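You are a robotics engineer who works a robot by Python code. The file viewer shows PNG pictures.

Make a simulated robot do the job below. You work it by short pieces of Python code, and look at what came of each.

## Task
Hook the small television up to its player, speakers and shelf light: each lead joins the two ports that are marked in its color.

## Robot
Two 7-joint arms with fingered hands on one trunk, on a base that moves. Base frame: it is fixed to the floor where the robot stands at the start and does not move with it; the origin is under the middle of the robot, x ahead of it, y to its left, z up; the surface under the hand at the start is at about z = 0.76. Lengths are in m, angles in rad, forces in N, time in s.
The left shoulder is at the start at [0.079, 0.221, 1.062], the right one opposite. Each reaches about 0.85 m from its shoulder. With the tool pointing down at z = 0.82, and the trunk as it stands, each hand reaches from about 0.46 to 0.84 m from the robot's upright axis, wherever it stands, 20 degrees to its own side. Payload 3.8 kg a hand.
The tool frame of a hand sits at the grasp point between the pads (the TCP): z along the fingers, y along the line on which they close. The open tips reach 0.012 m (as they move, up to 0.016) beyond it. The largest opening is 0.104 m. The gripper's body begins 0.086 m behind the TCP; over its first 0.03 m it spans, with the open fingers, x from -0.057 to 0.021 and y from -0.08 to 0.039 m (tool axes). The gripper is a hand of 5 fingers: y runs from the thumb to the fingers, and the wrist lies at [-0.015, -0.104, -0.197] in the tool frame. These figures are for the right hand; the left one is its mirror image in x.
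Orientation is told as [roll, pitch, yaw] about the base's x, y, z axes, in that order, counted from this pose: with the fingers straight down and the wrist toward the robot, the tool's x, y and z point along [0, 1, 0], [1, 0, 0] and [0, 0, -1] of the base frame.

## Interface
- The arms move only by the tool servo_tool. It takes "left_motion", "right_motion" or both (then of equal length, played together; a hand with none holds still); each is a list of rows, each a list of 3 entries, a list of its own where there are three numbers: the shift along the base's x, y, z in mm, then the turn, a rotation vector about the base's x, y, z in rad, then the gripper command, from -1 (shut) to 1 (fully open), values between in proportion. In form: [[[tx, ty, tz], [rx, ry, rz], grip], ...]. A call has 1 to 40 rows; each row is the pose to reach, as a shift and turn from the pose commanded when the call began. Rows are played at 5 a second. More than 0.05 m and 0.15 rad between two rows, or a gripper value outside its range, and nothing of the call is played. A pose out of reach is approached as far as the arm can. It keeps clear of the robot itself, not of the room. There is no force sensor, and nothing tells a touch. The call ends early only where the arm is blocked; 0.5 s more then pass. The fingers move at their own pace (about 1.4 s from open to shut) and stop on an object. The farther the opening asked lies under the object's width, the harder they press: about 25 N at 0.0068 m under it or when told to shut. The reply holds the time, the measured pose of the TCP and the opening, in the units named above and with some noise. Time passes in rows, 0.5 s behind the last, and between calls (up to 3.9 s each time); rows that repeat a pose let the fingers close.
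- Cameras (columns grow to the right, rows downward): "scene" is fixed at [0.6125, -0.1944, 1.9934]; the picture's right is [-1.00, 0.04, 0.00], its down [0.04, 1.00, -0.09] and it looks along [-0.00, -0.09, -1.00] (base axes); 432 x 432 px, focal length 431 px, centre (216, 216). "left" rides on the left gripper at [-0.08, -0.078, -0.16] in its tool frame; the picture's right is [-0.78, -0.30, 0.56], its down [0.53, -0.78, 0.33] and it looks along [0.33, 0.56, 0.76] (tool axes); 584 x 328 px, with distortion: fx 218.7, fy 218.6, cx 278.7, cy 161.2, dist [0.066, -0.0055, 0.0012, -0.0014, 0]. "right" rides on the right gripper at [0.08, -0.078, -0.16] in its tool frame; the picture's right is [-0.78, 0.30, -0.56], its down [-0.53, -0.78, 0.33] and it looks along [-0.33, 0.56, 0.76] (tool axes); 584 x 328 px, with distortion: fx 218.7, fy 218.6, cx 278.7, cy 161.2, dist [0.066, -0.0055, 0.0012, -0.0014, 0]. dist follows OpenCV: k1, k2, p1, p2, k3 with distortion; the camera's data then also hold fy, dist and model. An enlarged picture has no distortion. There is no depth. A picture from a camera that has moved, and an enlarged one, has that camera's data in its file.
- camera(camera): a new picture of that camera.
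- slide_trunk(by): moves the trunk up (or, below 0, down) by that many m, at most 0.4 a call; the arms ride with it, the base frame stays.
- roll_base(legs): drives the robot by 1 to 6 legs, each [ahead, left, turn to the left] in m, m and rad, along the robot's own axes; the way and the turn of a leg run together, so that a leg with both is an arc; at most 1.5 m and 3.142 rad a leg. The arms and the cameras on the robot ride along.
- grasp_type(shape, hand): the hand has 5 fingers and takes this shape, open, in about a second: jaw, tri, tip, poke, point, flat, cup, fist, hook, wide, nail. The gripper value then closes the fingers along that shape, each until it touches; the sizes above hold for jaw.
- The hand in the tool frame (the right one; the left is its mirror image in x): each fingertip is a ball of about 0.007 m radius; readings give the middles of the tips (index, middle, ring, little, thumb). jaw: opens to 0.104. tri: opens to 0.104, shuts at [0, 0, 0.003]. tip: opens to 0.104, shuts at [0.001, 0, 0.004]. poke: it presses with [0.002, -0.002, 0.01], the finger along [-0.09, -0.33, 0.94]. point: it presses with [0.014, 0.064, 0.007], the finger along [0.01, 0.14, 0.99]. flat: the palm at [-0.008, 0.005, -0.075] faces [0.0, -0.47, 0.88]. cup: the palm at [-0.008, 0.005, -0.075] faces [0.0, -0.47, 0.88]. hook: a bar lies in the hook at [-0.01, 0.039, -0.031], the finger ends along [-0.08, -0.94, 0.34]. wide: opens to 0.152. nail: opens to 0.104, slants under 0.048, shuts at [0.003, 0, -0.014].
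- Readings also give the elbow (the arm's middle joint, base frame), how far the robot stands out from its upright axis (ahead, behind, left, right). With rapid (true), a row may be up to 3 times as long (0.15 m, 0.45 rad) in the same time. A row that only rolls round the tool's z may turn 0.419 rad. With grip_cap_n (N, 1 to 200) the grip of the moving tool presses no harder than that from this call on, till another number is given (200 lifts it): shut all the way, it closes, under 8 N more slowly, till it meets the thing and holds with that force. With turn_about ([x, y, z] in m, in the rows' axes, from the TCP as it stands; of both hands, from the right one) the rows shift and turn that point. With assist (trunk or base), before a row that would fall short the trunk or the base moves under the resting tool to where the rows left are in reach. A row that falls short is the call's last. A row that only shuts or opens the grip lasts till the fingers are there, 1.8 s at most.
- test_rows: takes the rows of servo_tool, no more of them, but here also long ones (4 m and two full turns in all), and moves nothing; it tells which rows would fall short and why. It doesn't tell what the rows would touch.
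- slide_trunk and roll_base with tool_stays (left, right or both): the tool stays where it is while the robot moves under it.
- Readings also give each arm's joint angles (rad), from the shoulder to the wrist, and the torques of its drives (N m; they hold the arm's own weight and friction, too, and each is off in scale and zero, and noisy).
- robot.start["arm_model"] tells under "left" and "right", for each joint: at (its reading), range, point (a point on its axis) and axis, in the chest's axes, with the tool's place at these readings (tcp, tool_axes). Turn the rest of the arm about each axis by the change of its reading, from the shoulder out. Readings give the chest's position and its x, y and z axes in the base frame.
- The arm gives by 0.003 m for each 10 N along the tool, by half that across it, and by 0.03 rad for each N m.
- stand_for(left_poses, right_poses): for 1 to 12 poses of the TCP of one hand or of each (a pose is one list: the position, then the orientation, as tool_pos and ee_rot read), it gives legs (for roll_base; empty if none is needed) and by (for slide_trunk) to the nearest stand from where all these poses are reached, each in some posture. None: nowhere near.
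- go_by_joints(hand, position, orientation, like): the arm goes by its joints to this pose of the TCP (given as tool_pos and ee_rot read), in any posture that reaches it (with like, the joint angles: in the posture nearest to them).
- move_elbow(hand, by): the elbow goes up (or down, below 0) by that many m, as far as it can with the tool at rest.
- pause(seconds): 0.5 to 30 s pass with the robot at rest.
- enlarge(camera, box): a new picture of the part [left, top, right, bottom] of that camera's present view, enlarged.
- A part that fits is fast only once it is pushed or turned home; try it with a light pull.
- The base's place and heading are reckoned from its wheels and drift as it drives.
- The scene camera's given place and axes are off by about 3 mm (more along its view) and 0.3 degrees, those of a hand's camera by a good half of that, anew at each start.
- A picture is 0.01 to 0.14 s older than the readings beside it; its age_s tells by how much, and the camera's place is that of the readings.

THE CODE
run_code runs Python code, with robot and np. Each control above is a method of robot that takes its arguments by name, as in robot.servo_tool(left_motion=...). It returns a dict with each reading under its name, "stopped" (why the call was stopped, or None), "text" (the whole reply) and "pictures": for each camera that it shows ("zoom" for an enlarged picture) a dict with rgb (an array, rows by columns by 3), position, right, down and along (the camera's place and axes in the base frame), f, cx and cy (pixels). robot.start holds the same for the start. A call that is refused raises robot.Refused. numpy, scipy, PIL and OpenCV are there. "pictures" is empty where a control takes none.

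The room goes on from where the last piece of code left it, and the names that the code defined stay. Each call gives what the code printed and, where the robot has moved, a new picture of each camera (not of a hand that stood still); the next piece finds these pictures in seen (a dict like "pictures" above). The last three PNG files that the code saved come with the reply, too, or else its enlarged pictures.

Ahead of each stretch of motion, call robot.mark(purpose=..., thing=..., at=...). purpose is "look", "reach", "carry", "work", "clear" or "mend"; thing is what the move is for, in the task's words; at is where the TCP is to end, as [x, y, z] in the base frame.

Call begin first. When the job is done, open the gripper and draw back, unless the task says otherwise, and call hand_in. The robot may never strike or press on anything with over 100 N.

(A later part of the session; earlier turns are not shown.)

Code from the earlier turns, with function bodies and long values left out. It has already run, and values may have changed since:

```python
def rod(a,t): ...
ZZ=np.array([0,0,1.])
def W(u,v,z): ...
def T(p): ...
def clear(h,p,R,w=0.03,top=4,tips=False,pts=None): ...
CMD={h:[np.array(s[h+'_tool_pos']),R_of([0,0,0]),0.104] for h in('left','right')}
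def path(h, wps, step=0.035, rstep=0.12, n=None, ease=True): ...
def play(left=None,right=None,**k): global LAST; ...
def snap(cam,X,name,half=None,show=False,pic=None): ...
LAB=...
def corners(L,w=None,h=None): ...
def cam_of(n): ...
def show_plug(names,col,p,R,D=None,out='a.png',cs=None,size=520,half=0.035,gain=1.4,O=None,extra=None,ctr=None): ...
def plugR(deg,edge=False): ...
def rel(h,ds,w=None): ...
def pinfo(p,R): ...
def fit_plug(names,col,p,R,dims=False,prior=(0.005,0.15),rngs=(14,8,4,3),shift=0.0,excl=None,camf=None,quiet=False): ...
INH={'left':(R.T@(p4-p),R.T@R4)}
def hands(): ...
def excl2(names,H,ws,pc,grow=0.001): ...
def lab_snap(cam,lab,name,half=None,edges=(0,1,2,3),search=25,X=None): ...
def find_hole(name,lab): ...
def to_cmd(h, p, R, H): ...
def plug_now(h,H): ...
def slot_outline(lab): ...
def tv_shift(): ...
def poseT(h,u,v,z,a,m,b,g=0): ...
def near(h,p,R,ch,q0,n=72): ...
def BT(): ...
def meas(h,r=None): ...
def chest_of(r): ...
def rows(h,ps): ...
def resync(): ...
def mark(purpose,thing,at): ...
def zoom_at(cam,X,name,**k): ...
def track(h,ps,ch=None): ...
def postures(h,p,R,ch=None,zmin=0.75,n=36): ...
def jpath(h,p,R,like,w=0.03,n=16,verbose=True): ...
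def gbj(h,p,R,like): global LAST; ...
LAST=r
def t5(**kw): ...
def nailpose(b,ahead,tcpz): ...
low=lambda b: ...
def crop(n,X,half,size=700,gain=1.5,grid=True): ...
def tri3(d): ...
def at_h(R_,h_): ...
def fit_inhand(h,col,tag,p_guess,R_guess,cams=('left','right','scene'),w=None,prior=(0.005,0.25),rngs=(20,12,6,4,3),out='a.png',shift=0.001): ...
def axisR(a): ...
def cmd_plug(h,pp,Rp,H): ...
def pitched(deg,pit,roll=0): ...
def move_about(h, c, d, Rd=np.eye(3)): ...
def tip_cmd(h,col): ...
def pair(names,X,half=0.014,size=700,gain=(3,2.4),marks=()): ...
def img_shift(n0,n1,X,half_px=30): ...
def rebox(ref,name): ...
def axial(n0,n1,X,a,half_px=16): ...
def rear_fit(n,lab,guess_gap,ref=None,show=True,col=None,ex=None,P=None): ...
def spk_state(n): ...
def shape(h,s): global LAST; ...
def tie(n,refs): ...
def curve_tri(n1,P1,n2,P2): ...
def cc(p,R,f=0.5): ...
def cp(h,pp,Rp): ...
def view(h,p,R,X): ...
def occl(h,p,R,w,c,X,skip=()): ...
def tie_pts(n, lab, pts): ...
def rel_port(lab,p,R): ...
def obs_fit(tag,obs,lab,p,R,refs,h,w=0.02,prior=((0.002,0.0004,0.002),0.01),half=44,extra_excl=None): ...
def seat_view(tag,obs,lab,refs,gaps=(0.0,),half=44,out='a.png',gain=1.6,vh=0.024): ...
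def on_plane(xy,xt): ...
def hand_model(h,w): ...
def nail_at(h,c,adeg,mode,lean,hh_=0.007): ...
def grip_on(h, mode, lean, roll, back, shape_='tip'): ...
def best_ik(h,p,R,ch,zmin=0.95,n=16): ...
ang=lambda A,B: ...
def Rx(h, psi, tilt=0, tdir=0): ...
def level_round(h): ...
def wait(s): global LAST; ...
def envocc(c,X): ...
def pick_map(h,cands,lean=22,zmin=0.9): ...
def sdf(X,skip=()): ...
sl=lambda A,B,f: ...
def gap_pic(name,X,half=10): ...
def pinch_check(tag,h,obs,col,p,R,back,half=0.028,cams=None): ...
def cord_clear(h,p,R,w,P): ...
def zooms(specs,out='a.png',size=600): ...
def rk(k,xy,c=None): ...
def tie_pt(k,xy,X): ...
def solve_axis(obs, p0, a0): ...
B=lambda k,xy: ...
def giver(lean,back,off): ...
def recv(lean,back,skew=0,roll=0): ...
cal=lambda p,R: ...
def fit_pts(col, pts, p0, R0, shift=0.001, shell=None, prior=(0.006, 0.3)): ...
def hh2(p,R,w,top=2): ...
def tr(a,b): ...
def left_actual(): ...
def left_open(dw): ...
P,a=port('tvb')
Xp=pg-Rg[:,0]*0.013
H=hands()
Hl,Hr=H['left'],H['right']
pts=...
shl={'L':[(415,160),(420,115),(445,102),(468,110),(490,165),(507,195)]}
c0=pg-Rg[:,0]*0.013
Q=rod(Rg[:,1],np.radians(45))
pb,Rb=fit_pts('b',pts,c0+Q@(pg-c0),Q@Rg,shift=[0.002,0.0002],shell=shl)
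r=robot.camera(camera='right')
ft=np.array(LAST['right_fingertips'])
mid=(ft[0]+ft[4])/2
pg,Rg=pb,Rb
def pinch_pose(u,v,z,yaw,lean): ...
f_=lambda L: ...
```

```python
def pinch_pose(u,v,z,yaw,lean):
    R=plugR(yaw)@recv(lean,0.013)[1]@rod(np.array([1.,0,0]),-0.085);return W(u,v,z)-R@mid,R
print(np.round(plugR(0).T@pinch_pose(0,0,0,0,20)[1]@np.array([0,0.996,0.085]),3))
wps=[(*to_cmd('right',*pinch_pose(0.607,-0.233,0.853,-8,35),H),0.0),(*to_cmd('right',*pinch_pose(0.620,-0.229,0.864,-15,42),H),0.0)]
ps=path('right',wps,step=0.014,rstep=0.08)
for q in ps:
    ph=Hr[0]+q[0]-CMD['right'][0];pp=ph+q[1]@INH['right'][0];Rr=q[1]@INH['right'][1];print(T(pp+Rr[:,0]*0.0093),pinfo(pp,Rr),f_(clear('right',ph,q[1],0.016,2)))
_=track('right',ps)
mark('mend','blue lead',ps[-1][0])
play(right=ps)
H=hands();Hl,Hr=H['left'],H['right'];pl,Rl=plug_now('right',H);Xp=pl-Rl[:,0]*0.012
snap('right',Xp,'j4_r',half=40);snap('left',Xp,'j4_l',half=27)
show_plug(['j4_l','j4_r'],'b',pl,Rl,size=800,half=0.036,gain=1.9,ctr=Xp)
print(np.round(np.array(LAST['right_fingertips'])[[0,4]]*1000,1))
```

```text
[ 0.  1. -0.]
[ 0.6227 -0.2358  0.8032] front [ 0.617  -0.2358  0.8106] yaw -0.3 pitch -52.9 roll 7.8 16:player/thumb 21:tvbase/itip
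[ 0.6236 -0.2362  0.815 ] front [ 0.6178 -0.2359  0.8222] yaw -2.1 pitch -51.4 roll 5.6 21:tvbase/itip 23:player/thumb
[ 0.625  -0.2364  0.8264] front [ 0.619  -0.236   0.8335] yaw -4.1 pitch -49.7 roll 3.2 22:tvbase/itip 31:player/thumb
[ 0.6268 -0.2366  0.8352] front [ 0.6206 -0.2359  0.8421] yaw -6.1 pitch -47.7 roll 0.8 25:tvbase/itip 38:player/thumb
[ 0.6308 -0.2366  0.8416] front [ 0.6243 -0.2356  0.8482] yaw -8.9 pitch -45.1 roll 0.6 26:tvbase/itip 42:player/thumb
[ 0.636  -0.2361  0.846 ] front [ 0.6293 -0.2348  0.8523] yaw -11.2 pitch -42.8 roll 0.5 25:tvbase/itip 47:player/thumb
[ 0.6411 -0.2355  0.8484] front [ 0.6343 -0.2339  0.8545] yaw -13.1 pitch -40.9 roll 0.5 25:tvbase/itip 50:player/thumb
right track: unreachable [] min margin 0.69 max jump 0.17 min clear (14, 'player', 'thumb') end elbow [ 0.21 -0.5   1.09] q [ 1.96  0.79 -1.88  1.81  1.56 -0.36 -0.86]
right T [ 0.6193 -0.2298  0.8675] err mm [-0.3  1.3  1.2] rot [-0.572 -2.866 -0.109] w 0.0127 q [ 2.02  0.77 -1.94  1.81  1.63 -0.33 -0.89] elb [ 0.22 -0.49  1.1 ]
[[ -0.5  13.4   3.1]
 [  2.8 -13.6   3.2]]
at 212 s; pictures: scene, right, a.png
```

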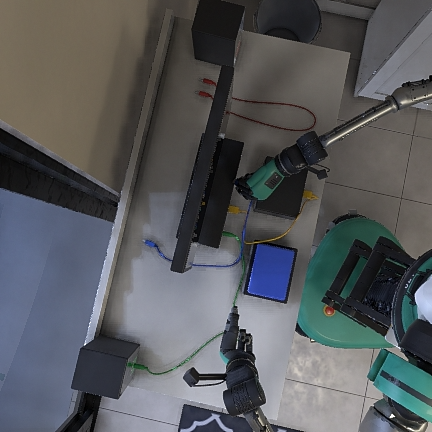

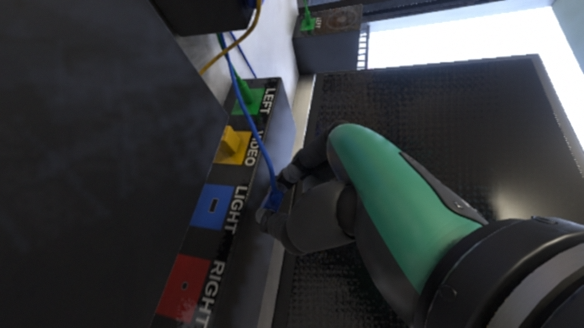

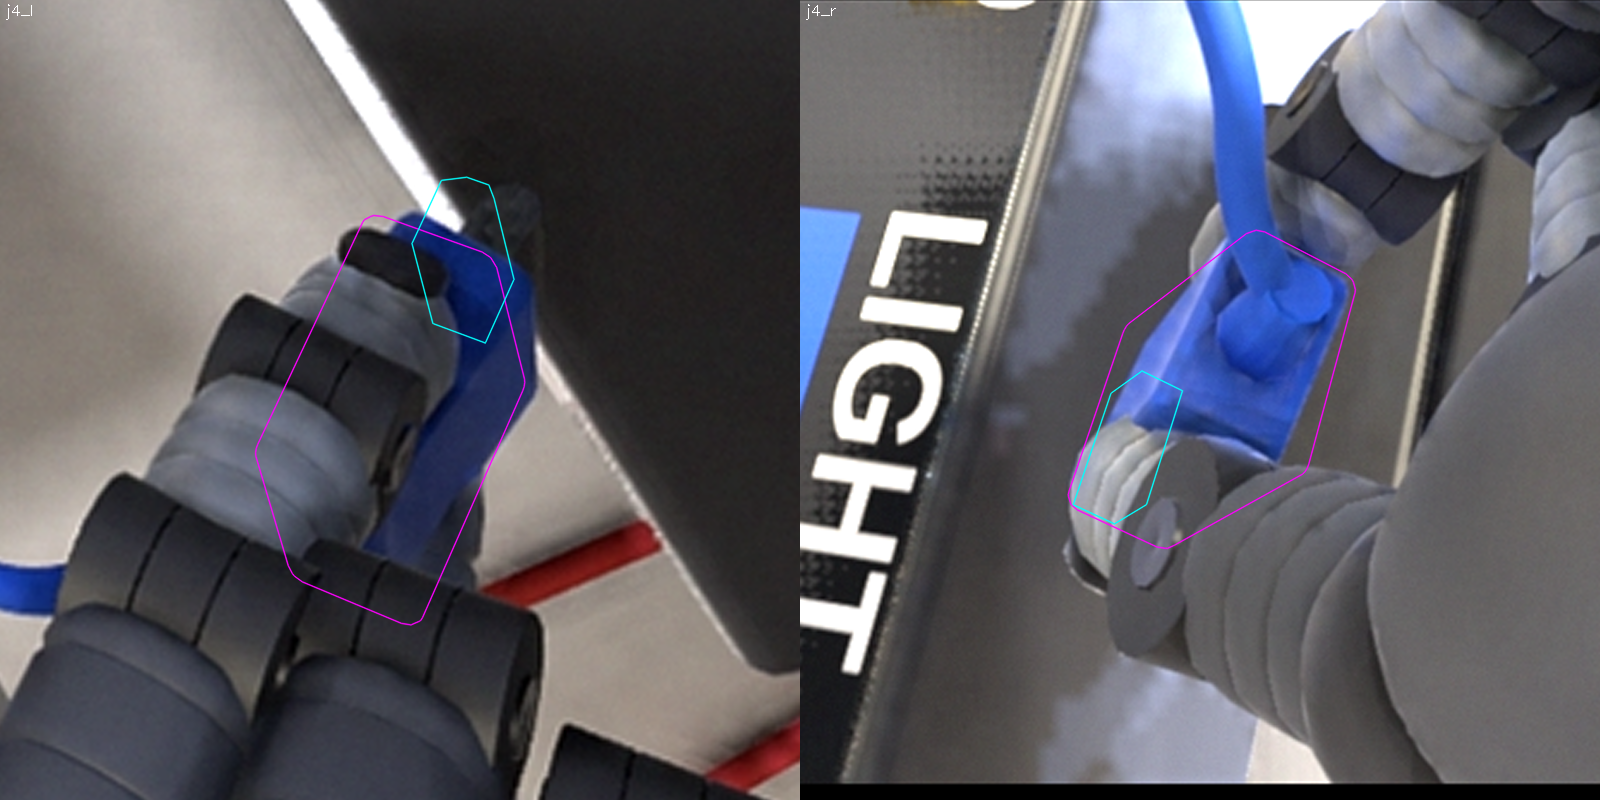

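```python
zooms({'L':('j4_l',Xp,0.036,1.9),'R':('j4_r',Xp,0.036,1.9)},size=800)
pts={'L':[(392,228),(410,212),(450,226),(500,252),(528,275),(536,330),(536,385),(500,440),(450,525)],'R':[(420,247),(370,322),(335,385),(547,283),(520,365),(480,455),(505,257)]}
shl={'L':[(465,215),(490,190),(520,185),(540,205),(541,260)]}
pb,Rb=fit_pts('b',pts,pl,Rl,shift=[0.002,0.0002],shell=shl)
print(pinfo(pb,Rb),np.round(1000*Hr[1].T@(pb-Hr[0]),1),np.round(Hr[1].T@Rb,3))
ft=np.array(LAST['right_fingertips']);print([np.round(1000*Rb.T@(Hr[0]+Hr[1]@ft[f]-pb),1) for f in(0,4)],'tip',T(pb+Rb[:,0]*0.0093))
lab_snap('right','tvb','j4_b',half=30,edges=(0,1,2,3));lab_snap('right','tvr','j4_rd',half=32,edges=(0,1,2,3))
try:print(find_hole('j4_b','tvb'))
except Exception as e:print(e)
c=tie('j4_b',[('tvb',(0,1,2,3))]);c2=tie('j4_rd',[('tvr',(0,1,2,3))])
show_plug(['j4_l','j4_r'],'b',pb,Rb,cs=fit_pts.cs,size=800,half=0.036,gain=1.9,ctr=Xp)
show_plug(['j4_b'],'b',pb,Rb,cs={'j4_b':c},size=700,half=0.03,gain=1.9,ctr=P,out='b.png',extra=[(slot_outline('tvb'),(0,255,0),True),(corners(LAB['tvb']),(255,255,0),True)])
```

```text
res [ 0.2 -0.4  0.2  0.8 -0.2  0.7 -0.7 -0.9  2.7  1.9 -0.9 -1.2  0.5  1.  -1.3 -0.9  1.3 -0.9  0.5 -0.2 -1.5] shifts [-1.39  0.78  0.04  0.03] sd [1.38 0.41 0.51] [0.6 0.4 1.2]
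front [ 0.6368 -0.2346  0.8563] yaw -13.8 pitch -32.1 roll 5.8 [-5.1 -1.5 21.2] [[-0.278 -0.086 -0.957]
 [-0.071  0.995 -0.069]
 [ 0.958  0.049 -0.283]]
[array([-19.7,  13.6,  -0.3]), array([-18.6, -13.6,  -1.7])] tip [ 0.6444 -0.2365  0.8514]
[5.8 0.6]
j4_b tie px [8.4853 4.581 ] [-2.  -0.1 -2.   0. ]
j4_rd tie px [9.6159 5.4699] [-4.6  0.3 -4.6  0.6]
at 217 s; pictures: a.png, b.png
```

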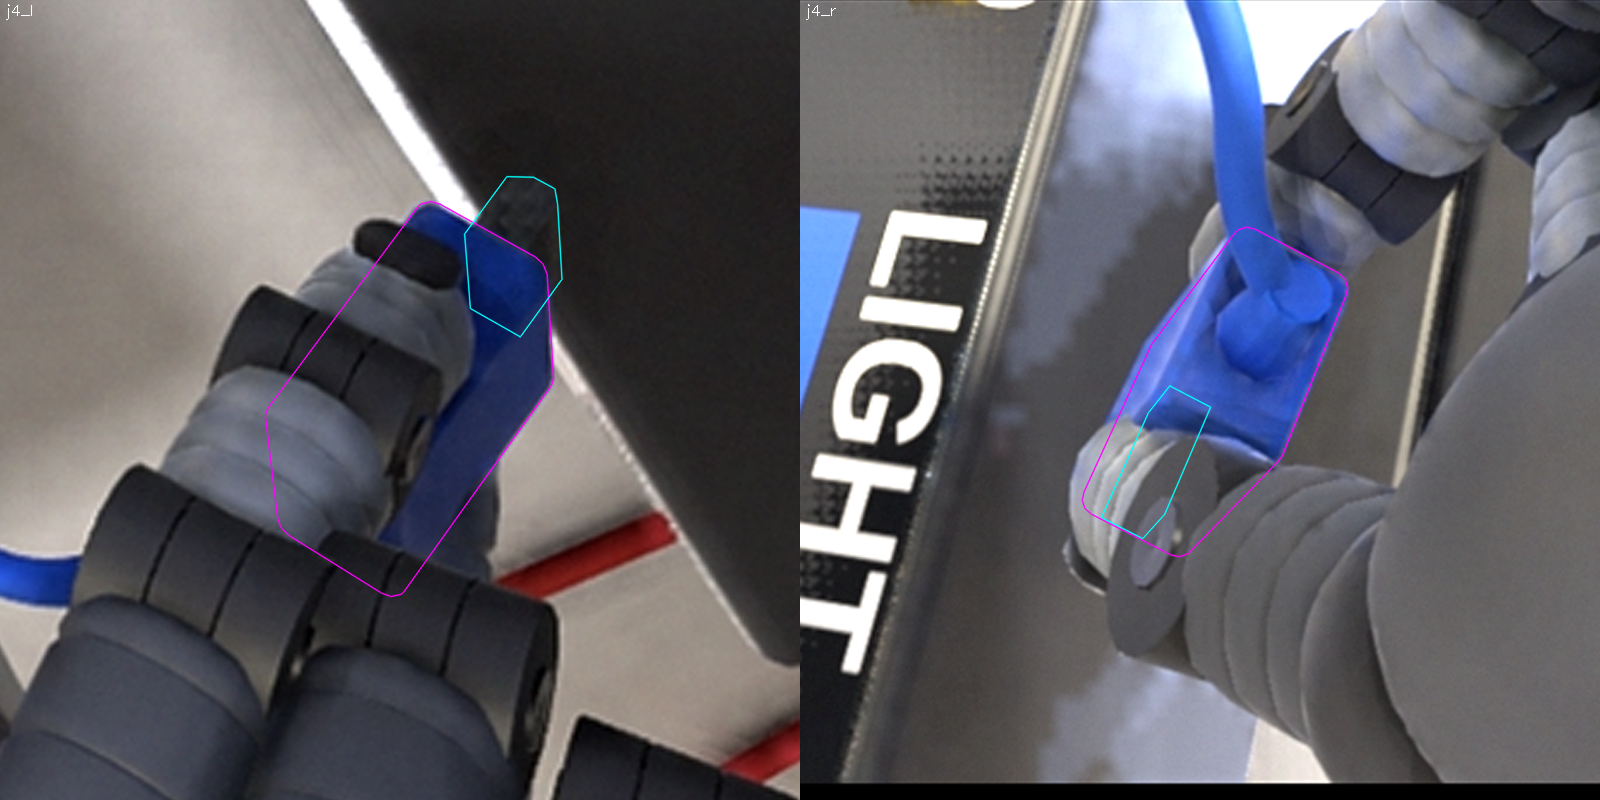

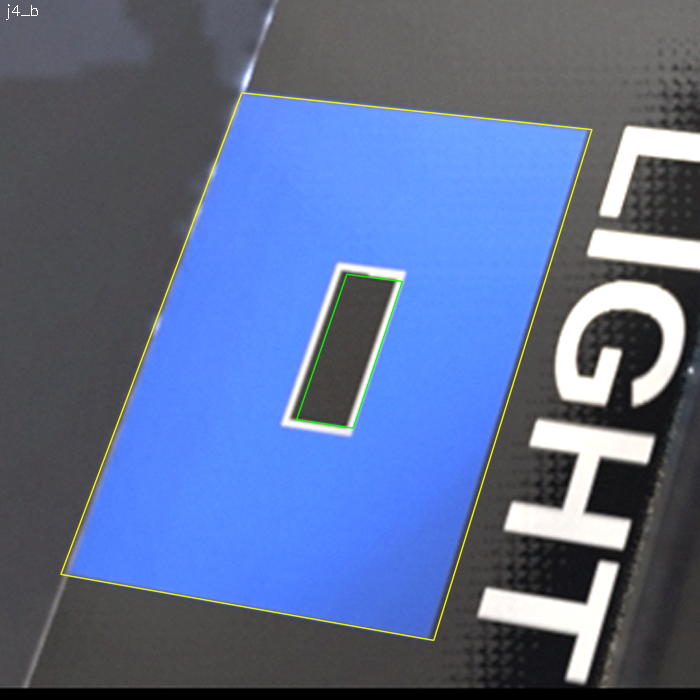

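```python
pg,Rg=pb,Rb;INH['right']=(Hr[1].T@(pb-Hr[0]),Hr[1].T@Rb);mid=(ft[0]+ft[4])/2
tipT=np.array([0.6422,-0.2365,0.8370]);Lv=0.0284
def arc(th,lean,yaw=-15,dz=0):
    Rq=pitched(yaw,th);c=T(W(*tipT)-Rq[:,0]*Lv-Rq[:,2]*0.001)
    R=plugR(yaw)@recv(lean,0.013)[1]@rod(np.array([1.,0,0]),-0.085*np.clip((lean-20)/22,0,1)-0.0*1);return W(*c)+ZZ*dz-R@mid,R
ps=[(*to_cmd('right',*arc(th,ln,dz=dz),H),0.0) for th,ln,dz in((-32,42,0.009),(-32,42,0.003),(-30,41,0),(-25,38,0),(-19,34,0),(-13,30,0),(-7,26,0),(-2,22.5,0),(1,20,0))]
for q in ps:
    ph=Hr[0]+q[0]-CMD['right'][0];print(T(ph+q[1]@mid),f_(clear('right',ph,q[1],0.016,2)))
play(right=ps)
H=hands();Hl,Hr=H['left'],H['right'];ft=np.array(LAST['right_fingertips']);mid=(ft[0]+ft[4])/2
Rl=plugR(-15);pl=Hr[0]+Hr[1]@mid+Rl[:,0]*0.019+ZZ*0.001;Xp=pl-Rl[:,0]*0.010
snap('right',Xp,'j5_r',half=40);snap('left',Xp,'j5_l',half=27);snap('scene',Xp,'j5_s',half=40)
show_plug(['j5_l','j5_r'],'b',pl,Rl,size=800,half=0.036,gain=1.9,ctr=Xp)
zooms({'S':('j5_s',Xp,0.1,1.6)},size=700,out='b.png')
print(np.round(ft[[0,4]]*1000,1))
```

```text
[ 0.6184 -0.2301  0.8602] 22:tvbase/itip 44:player/thumb
[ 0.6184 -0.2301  0.8542] 17:tvbase/itip 39:player/thumb
[ 0.618  -0.23    0.8503] 14:tvbase/itip 36:player/thumb
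[ 0.6169 -0.2297  0.8481] 13:tvbase/itip 35:player/thumb
[ 0.616  -0.2295  0.8453] 12:tvbase/itip 35:player/thumb
[ 0.6153 -0.2293  0.8424] 12:tvbase/itip 34:player/thumb
[ 0.6149 -0.2292  0.8395] 11:tvbase/itip 33:player/thumb
[ 0.6148 -0.2292  0.837 ] 11:tvbase/itip 34:player/thumb
[ 0.6148 -0.2292  0.8355] 11:tvbase/itip 34:player/thumb
right T [ 0.6139 -0.2291  0.8382] err mm [-1.3  0.7  1.8] rot [-0.777 -2.813 -0.199] w 0.0131 q [ 1.96  0.62 -1.86  1.55  1.99 -0.7  -1.  ] elb [ 0.25 -0.47  1.09]
[[  1.4  13.    3.8]
 [ -0.2 -12.9   3.2]]
at 223 s; pictures: scene, right, a.png, b.png
```

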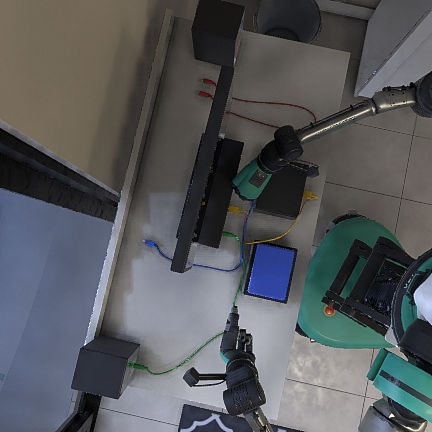

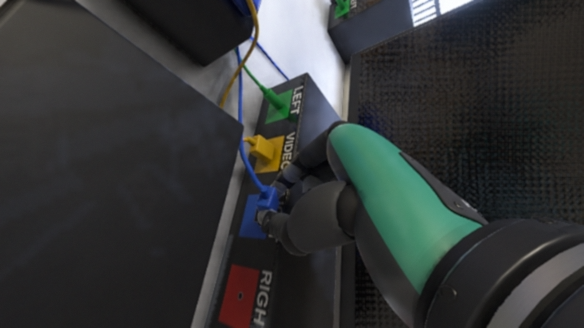

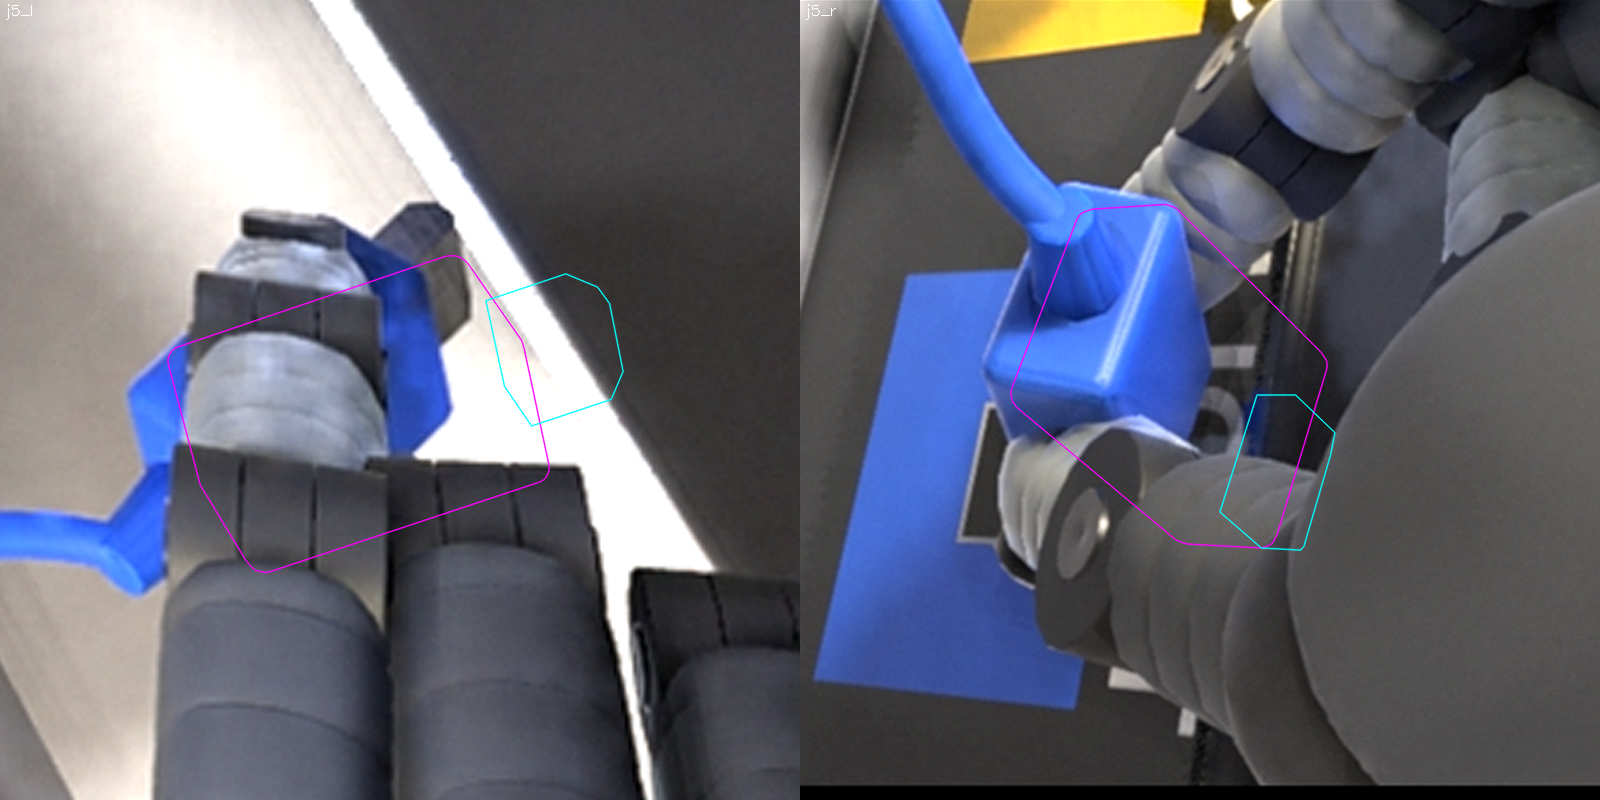

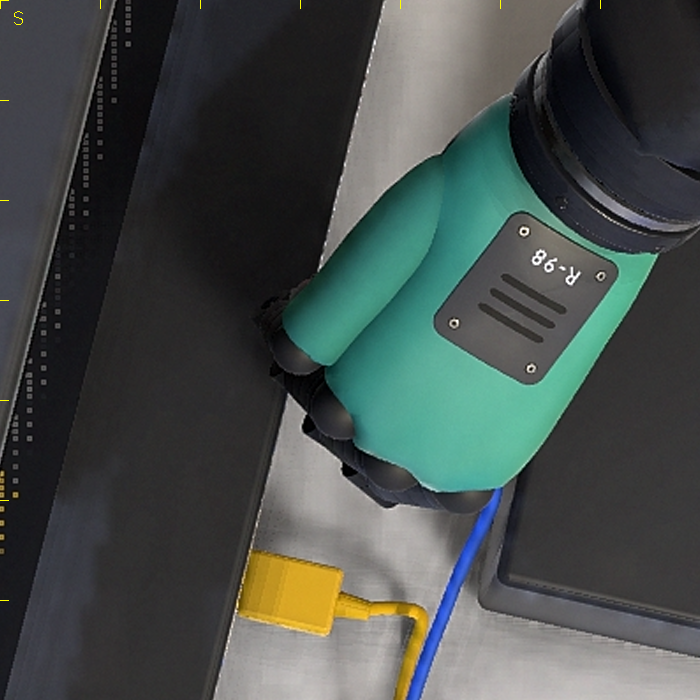

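```python
zooms({'L':('j5_l',Xp,0.036,1.9),'R':('j5_r',Xp,0.036,1.9)},size=800)
pts={'L':[(347,228),(400,255),(425,280),(440,360),(451,405),(420,435),(127,395),(150,362),(185,335),(140,450)],'R':[(264,183),(320,192),(378,207),(395,270),(411,360),(403,410),(184,365),(195,410),(205,320),(225,260)]}
shl={'L':[(378,232),(408,203),(440,203),(455,222),(471,290),(470,315),(445,340)]}
c0=pl-Rl[:,0]*0.019;R0=pitched(-15,-28)
pb,Rb=fit_pts('b',pts,c0+R0[:,0]*0.016,R0,shift=[0.002,0.0002],shell=shl)
print(pinfo(pb,Rb),np.round(1000*Hr[1].T@(pb-Hr[0]),1),np.round(Hr[1].T@Rb,3))
print([np.round(1000*Rb.T@(Hr[0]+Hr[1]@ft[f]-pb),1) for f in(0,4)],'tip',T(pb+Rb[:,0]*0.0093),'pinch',T(Hr[0]+Hr[1]@mid))
show_plug(['j5_l','j5_r'],'b',pb,Rb,cs=fit_pts.cs,size=800,half=0.036,gain=1.9,ctr=Xp,extra=[(np.array([W(0.6367+(v+.236)*.026,v,0.835) for v in(-0.3,-0.17)]),(0,255,0),False),(np.array([W(0.6367+(v+.236)*.026,v,0.825) for v in(-0.3,-0.17)]),(255,255,0),False)])
```

```text
res [-1.4  0.2 -0.3 -0.   1.1 -1.5 -0.   0.8 -0.7 -0.5  0.7  0.   0.8  0.9 -1.5  1.5  0.2  1.3 -1.4  1.1 -0.6 -0.2  0.9 -1.3  0.6  0.1  0.1] shifts [ 1.32 -5.23  0.01  0.01] sd [0.95 0.28 0.77] [0.5 0.3 0.5]
front [ 0.6229 -0.2373  0.8282] yaw -18.4 pitch -26.4 roll -2.1 [-6.5 -4.  12.6] [[-0.686 -0.027 -0.727]
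 [-0.049  0.999  0.01 ]
 [ 0.726  0.043 -0.686]]
[array([-12.6,  16.4,   0.5]), array([-10.7,  -9.5,   1.8])] tip [ 0.6308 -0.24    0.824 ] pinch [ 0.6146 -0.2308  0.8342]
at 223 s; pictures: a.png
```

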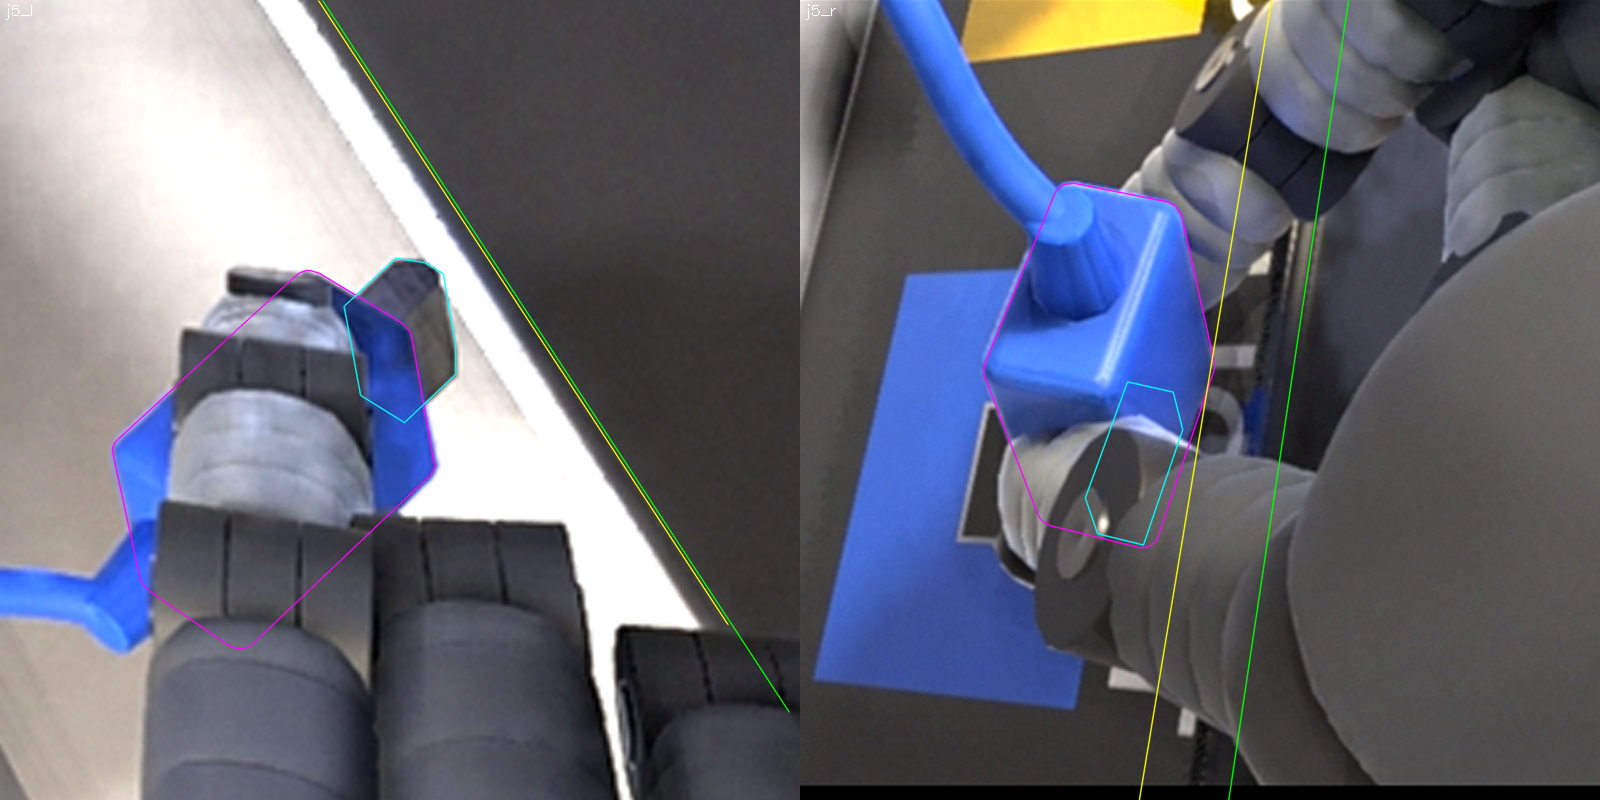

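```python
def pinch_pose(u,v,z,yaw,lean,roll=0):
    R=plugR(yaw)@rod(np.array([1.,0,0]),np.radians(roll))@recv(lean,0.013)[1];return W(u,v,z)-R@mid,R
ps=[(*to_cmd('right',*pinch_pose(*x),H),0.0) for x in((0.6130,-0.231,0.846,-14,20),(0.6140,-0.2315,0.857,-12,20),(0.6215,-0.2325,0.858,-9,20),(0.6248,-0.233,0.852,-8,20),(0.6248,-0.233,0.847,-8,20),(0.6248,-0.233,0.843,-8,20),(0.6248,-0.233,0.8392,-8,20))]
for q in ps:
    ph=Hr[0]+q[0]-CMD['right'][0];print(T(ph+q[1]@mid),f_(clear('right',ph,q[1],0.016,2)))
play(right=ps)
H=hands();Hl,Hr=H['left'],H['right'];ft=np.array(LAST['right_fingertips']);mid=(ft[0]+ft[4])/2
Rl=plugR(-8);pl=Hr[0]+Hr[1]@mid+Rl[:,0]*0.017;Xp=pl-Rl[:,0]*0.010
snap('right',Xp,'j6_r',half=40);snap('left',Xp,'j6_l',half=27)
show_plug(['j6_l','j6_r'],'b',pl,Rl,size=800,half=0.036,gain=1.7,ctr=Xp)
print(np.round(ft[[0,4]]*1000,1),T(Hr[0]+Hr[1]@mid))
```

```text
[ 0.613 -0.231  0.846] 16:tvbase/itip 38:player/thumb
[ 0.614  -0.2315  0.857 ] 22:tvbase/itip 41:screen/little
[ 0.6215 -0.2325  0.858 ] 18:tvbase/itip 34:screen/little
[ 0.6248 -0.233   0.852 ] 12:tvbase/itip 31:screen/little
[ 0.6248 -0.233   0.847 ] 8:tvbase/itip 31:screen/little
[ 0.6248 -0.233   0.843 ] 5:tvbase/itip 31:screen/little
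[ 0.6248 -0.233   0.8392] 3:tvbase/itip 31:screen/little
right T [ 0.6236 -0.2315  0.8447] err mm [-1.8  0.5  3.3] rot [ 0.181 -2.598  0.789] w 0.0135 q [ 1.9   0.58 -1.77  1.42  2.1  -0.82 -1.23] elb [ 0.26 -0.46  1.08]
[[  1.4  13.    3.8]
 [  2.8 -13.    2.3]] [ 0.6243 -0.2321  0.843 ]
at 229 s; pictures: scene, right, a.png
```

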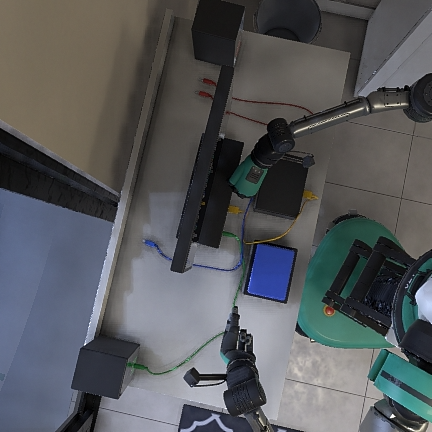

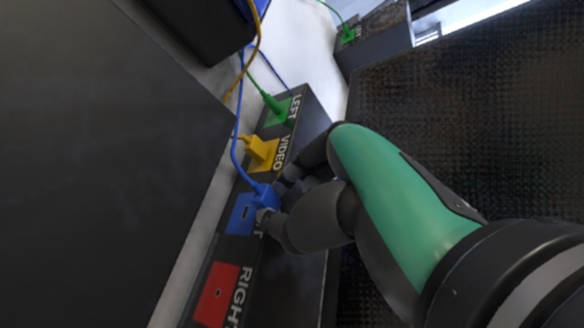

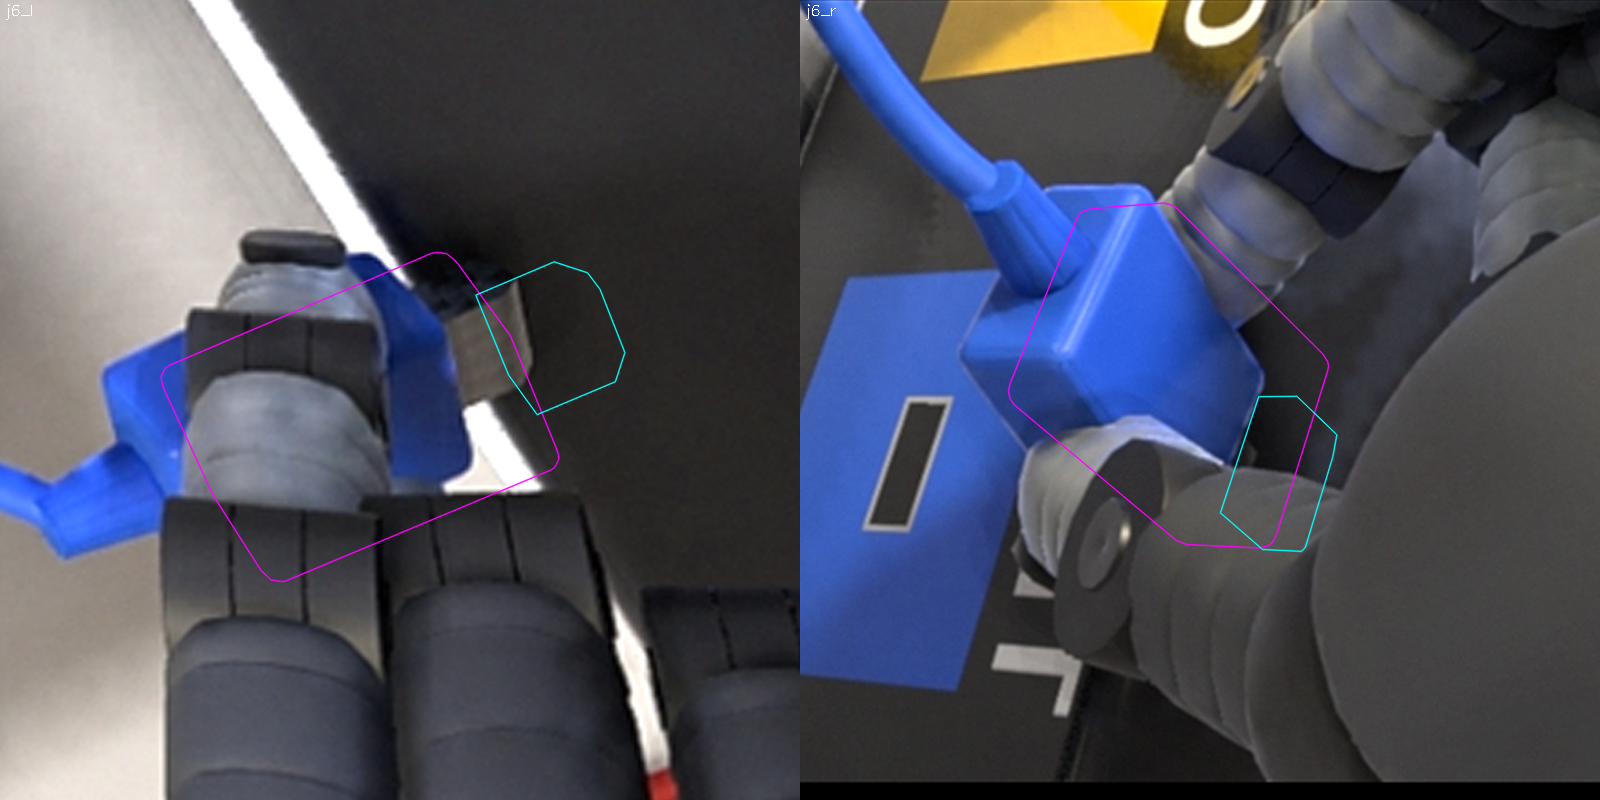

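```python
zooms({'L':('j6_l',Xp,0.036,1.7),'R':('j6_r',Xp,0.036,1.7)},size=800)
pts={'L':[(352,254),(372,255),(400,285),(440,325),(455,385),(471,450),(466,470),(435,481),(103,372),(110,425),(150,346),(185,330)],'R':[(247,186),(340,183),(352,190),(400,265),(462,372),(460,400),(430,460),(160,352),(190,400),(228,445),(200,275)]}
shl={'L':[(500,265),(520,287),(534,350),(530,375),(470,402)]}
c0=Hr[0]+Hr[1]@mid;R0=pitched(-8,-10)
for shf in (0.002,0.0005):
    pb,Rb=fit_pts('b',pts,c0+R0[:,0]*0.012,R0,shift=[shf,0.0002],shell=shl)
    print(pinfo(pb,Rb),np.round(1000*Hr[1].T@(pb-Hr[0]),1),np.round(Hr[1].T@Rb,3))
    print([np.round(1000*Rb.T@(Hr[0]+Hr[1]@ft[f]-pb),1) for f in(0,4)],'tip',T(pb+Rb[:,0]*0.0093),'pinch',T(Hr[0]+Hr[1]@mid))
show_plug(['j6_l','j6_r'],'b',pb,Rb,cs=fit_pts.cs,size=800,half=0.036,gain=1.7,ctr=Xp,extra=[(np.array([W(0.6367+(v+.236)*.026,v,0.835) for v in(-0.3,-0.17)]),(0,255,0),False),(corners(LAB['tvb']),(255,255,0),True)])
print(T(Hl[0]),T(CMD['left'][0]),T(cam_of('j6_l')['position']),T(cam_of('j5_l')['position']),T(cam_of('j4_l')['position']),[np.round(T(cam_of(n)['along']),4) for n in('j3_l','j4_l','j5_l','j6_l')])
```

```text
res [-0.4 -1.  -1.4 -0.4 -0.9 -0.   0.4 -0.9 -0.1  0.7  0.4  0.2  0.3  0.1  0.7  0.8 -2.   1.5 -1.1  0.   1.  -0.7 -0.6  0.9  0.7  1.2  2.  -1.2] shifts [-1.12 -0.93 -0.02  0.03] sd [0.64 0.27 0.54] [0.7 0.4 0.5]
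front [ 0.6357 -0.2368  0.8391] yaw -15.1 pitch -7.0 roll -0.7 [-7.8 -3.1 10.8] [[-0.883 -0.112 -0.456]
 [-0.124  0.992 -0.004]
 [ 0.453  0.053 -0.89 ]]
[array([-13.3,  14.6,   1.9]), array([-12. , -11.5,   2.8])] tip [ 0.6446 -0.2392  0.838 ] pinch [ 0.6243 -0.2321  0.843 ]
res [-0.3 -1.  -1.4 -0.5 -1.  -0.1  0.4 -0.9  0.1  0.8  0.5  0.3  0.4  0.2  0.9  0.9 -2.   1.8 -0.7 -0.   1.2 -0.4 -0.7  1.   0.6  1.1  2.  -1.2] shifts [-0.97 -0.34  0.11  0.13] sd [0.36 0.24 0.31] [0.7 0.3 0.5]
front [ 0.6359 -0.2366  0.8387] yaw -15.0 pitch -7.0 roll -0.6 [-7.8 -2.8 11.3] [[-0.883 -0.113 -0.455]
 [-0.123  0.992 -0.007]
 [ 0.452  0.05  -0.891]]
[array([-13.5,  14.3,   2.3]), array([-12.2, -11.8,   3.2])] tip [ 0.6448 -0.239   0.8375] pinch [ 0.6243 -0.2321  0.843 ]
[0.5787 0.0938 0.9816] [0.5784 0.094  0.9811] [0.637  0.1998 1.1371] [0.6389 0.2004 1.1358] [0.639  0.2003 1.1358] [array([-0.2192, -0.4091, -0.8858]), array([-0.2192, -0.4092, -0.8857]), array([-0.2192, -0.4092, -0.8857]), array([-0.218 , -0.4079, -0.8866])]
at 229 s; pictures: a.png
```

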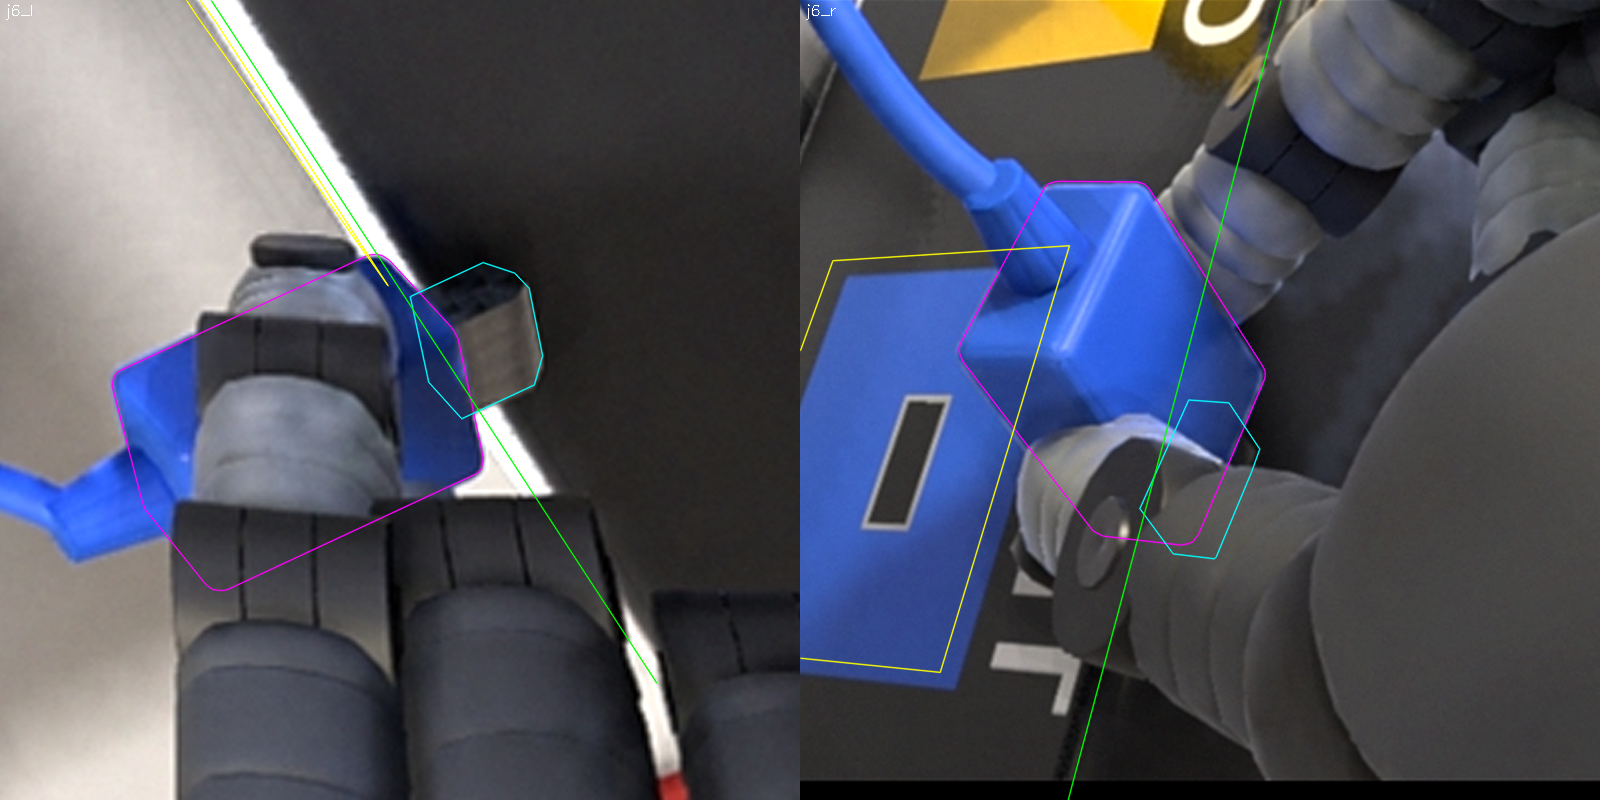

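```python
pg,Rg=pb,Rb
play(right=rel('right',[(0,0,-1.5),(0,0,-3.0)]))
H=hands();Hr=H['right'];ft=np.array(LAST['right_fingertips']);mid=(ft[0]+ft[4])/2;c1=Hr[0]+Hr[1]@mid
print('pinch',T(c1),np.round(ft[[0,4]]*1000,1))
dth=np.arcsin((c0[2]-c1[2])/0.022);Q=rod(Rg[:,1],-dth);pl,Rl=c1+Q@(pg-c0),Q@Rg;print(pinfo(pl,Rl))
Xp=pl-Rl[:,0]*0.01;snap('right',Xp,'j7_r',half=40);snap('left',Xp,'j7_l',half=27)
show_plug(['j7_l','j7_r'],'b',pl,Rl,size=800,half=0.036,gain=1.7,ctr=Xp)
```

```text
right T [ 0.6247 -0.2322  0.8422] err mm [-0.7 -0.1  3.8] rot [ 0.446 -2.877  0.711] w 0.0136 q [ 1.89  0.58 -1.77  1.42  2.1  -0.82 -1.23] elb [ 0.26 -0.46  1.08]
pinch [ 0.6233 -0.2324  0.8405] [[  1.4  13.    3.8]
 [  0.6 -13.5   2.5]]
front [ 0.6353 -0.2369  0.8376] yaw -15.0 pitch -0.5 roll -0.5
at 230 s; pictures: scene, a.png
```

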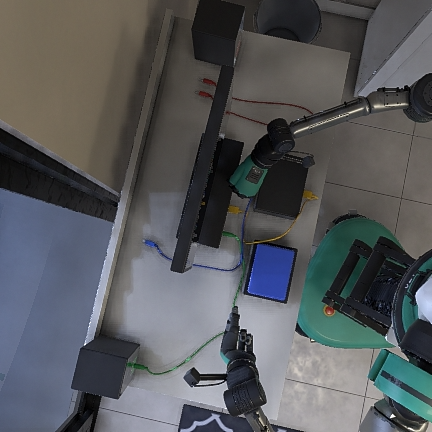

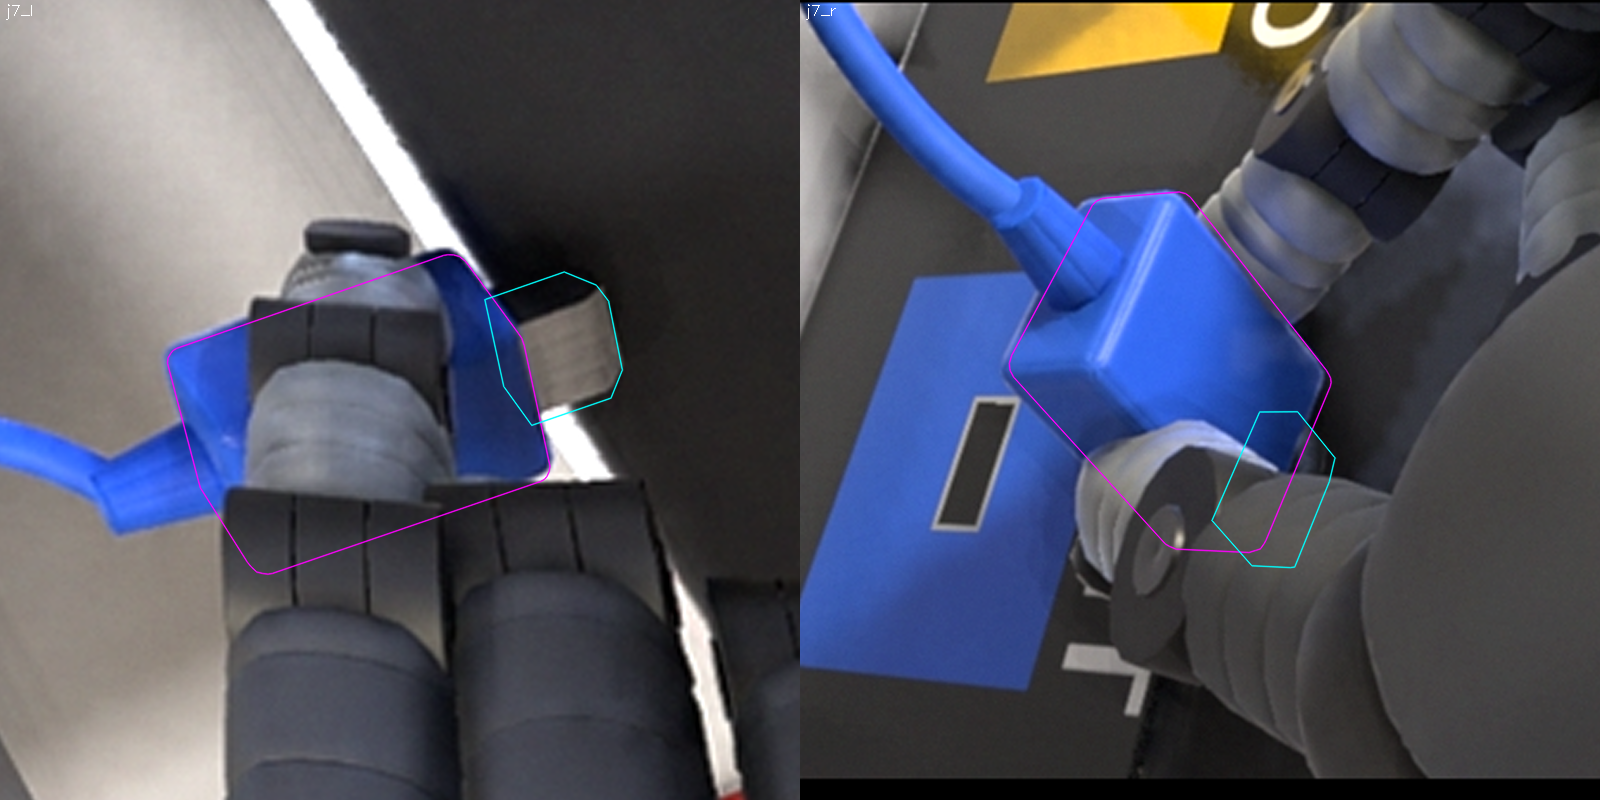

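```python
pg,Rg,_=fit_plug(['j7_l','j7_r'],'b',pl,Rl,shift=[0.0012,0.0],rngs=(8,4,3),prior=(0.001,0.03),excl=excl2(['j7_l','j7_r'],H,{'right':0.016},pl))
INH['right']=(Hr[1].T@(pg-Hr[0]),Hr[1].T@Rg);print(pinfo(pg,Rg),[np.round(1000*Rg.T@(Hr[0]+Hr[1]@ft[f]-pg),1) for f in(0,4)])
offc=W(-0.0005,-0.0013,-0.002)
def tipc(u,v,z,yaw):
    R=plugR(yaw);return cp('right',W(u,v,z)+offc-R[:,0]*0.0093,R)
Pt=T(P)
ps=[tipc(*x) for x in((0.6435,-0.2392,0.8405,-15),(0.637,-0.2385,0.8415,-21),(0.6312,-0.238,0.839,-27),(0.6308,-0.238,0.829,-28),(0.6308,-0.2375,0.817,-28),(0.6310,-0.237,0.807,-25),(0.6318,-0.2365,0.802,-18),(0.6325,-0.236,0.8,-10),(0.6330,Pt[1],Pt[2],-4),(0.6333,Pt[1],Pt[2],-1.5))]
for q in ps:print(T(q[0]),f_(clear('right',q[0]-offc,q[1],0.016,3)))
_=track('right',ps)
mark('carry','blue lead',ps[-1][0])
play(right=ps,grip_cap_n=200)
H=hands();Hr=H['right'];ft=np.array(LAST['right_fingertips']);pl,Rl=plug_now('right',H);rel_port('tvb',pl,Rl);print(np.round(ft[[0,4]]*1000,1))
Xp=P-a*0.015;snap('right',Xp,'j8_r',half=40);snap('left',Xp,'j8_l',half=27);snap('scene',Xp,'j8_s',half=20)
show_plug(['j8_l','j8_r','j8_s'],'b',pl,Rl,size=640,half=0.032,gain=1.8,ctr=Xp,extra=[(slot_outline('tvb'),(0,255,0),True),(corners(LAB['tvb']),(255,255,0),True)])
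```

```text
fit {'j7_l': (35, 0.19), 'j7_r': (24, 0.15)} shifts [0.36 0.04 0.   0.  ] sd mm [0.42 0.38 0.42] deg [0.7 0.6 0.5]
front [ 0.6354 -0.2363  0.8369] yaw -13.4 pitch -1.0 roll -1.6 [array([-14.2,  14.1,   2.9]), array([-11.3, -12.3,   3.8])]
[ 0.6218 -0.2337  0.8452] 7:tvbase/itip 34:screen/little 46:player/thumb
[ 0.6161 -0.2309  0.8462] 11:tvbase/itip 39:player/thumb 39:screen/little
[ 0.6113 -0.2283  0.8437] 13:tvbase/itip 32:player/thumb 44:screen/little
[ 0.6111 -0.2279  0.8337] 12:tvbase/itip 26:player/thumb 39:yplug/index
[ 0.6111 -0.2274  0.8217] 12:tvbase/itip 19:player/thumb 30:yplug/index
[ 0.6108 -0.228   0.8117] 13:tvbase/itip 14:player/thumb 24:yplug/index
[ 0.6104 -0.2299  0.8067] 14:tvbase/ring 15:player/thumb 24:yplug/index
[ 0.6102 -0.2324  0.8047] 13:tvbase/ring 17:player/thumb 25:yplug/index
[ 0.6104 -0.2346  0.8038] 14:tvbase/ring 18:player/index 28:yplug/index
[ 0.6106 -0.2355  0.8038] 14:tvbase/ring 17:player/index 29:yplug/index
right track: unreachable [] min margin 0.76 max jump 0.25 min clear (7, 'tvbase', 'itip') end elbow [ 0.26 -0.46  1.03] q [ 1.69  0.6  -1.59  1.36  2.1  -0.95 -1.54]
right T [ 0.6109 -0.2347  0.8054] err mm [0.3 0.8 1.6] rot [ 1.029 -2.736  0.682] w 0.0108 q [ 1.76  0.6  -1.7   1.37  2.18 -0.91 -1.57] elb [ 0.26 -0.46  1.04]
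tip-port mm [-4.92  0.8   0.91] front [-14.22   0.75   0.86] rot deg [ 0.2 -0.3  0.3]
[[  1.1  14.4   4.5]
 [  5.1 -11.1   1.9]]
at 233 s; pictures: scene, right, a.png
```

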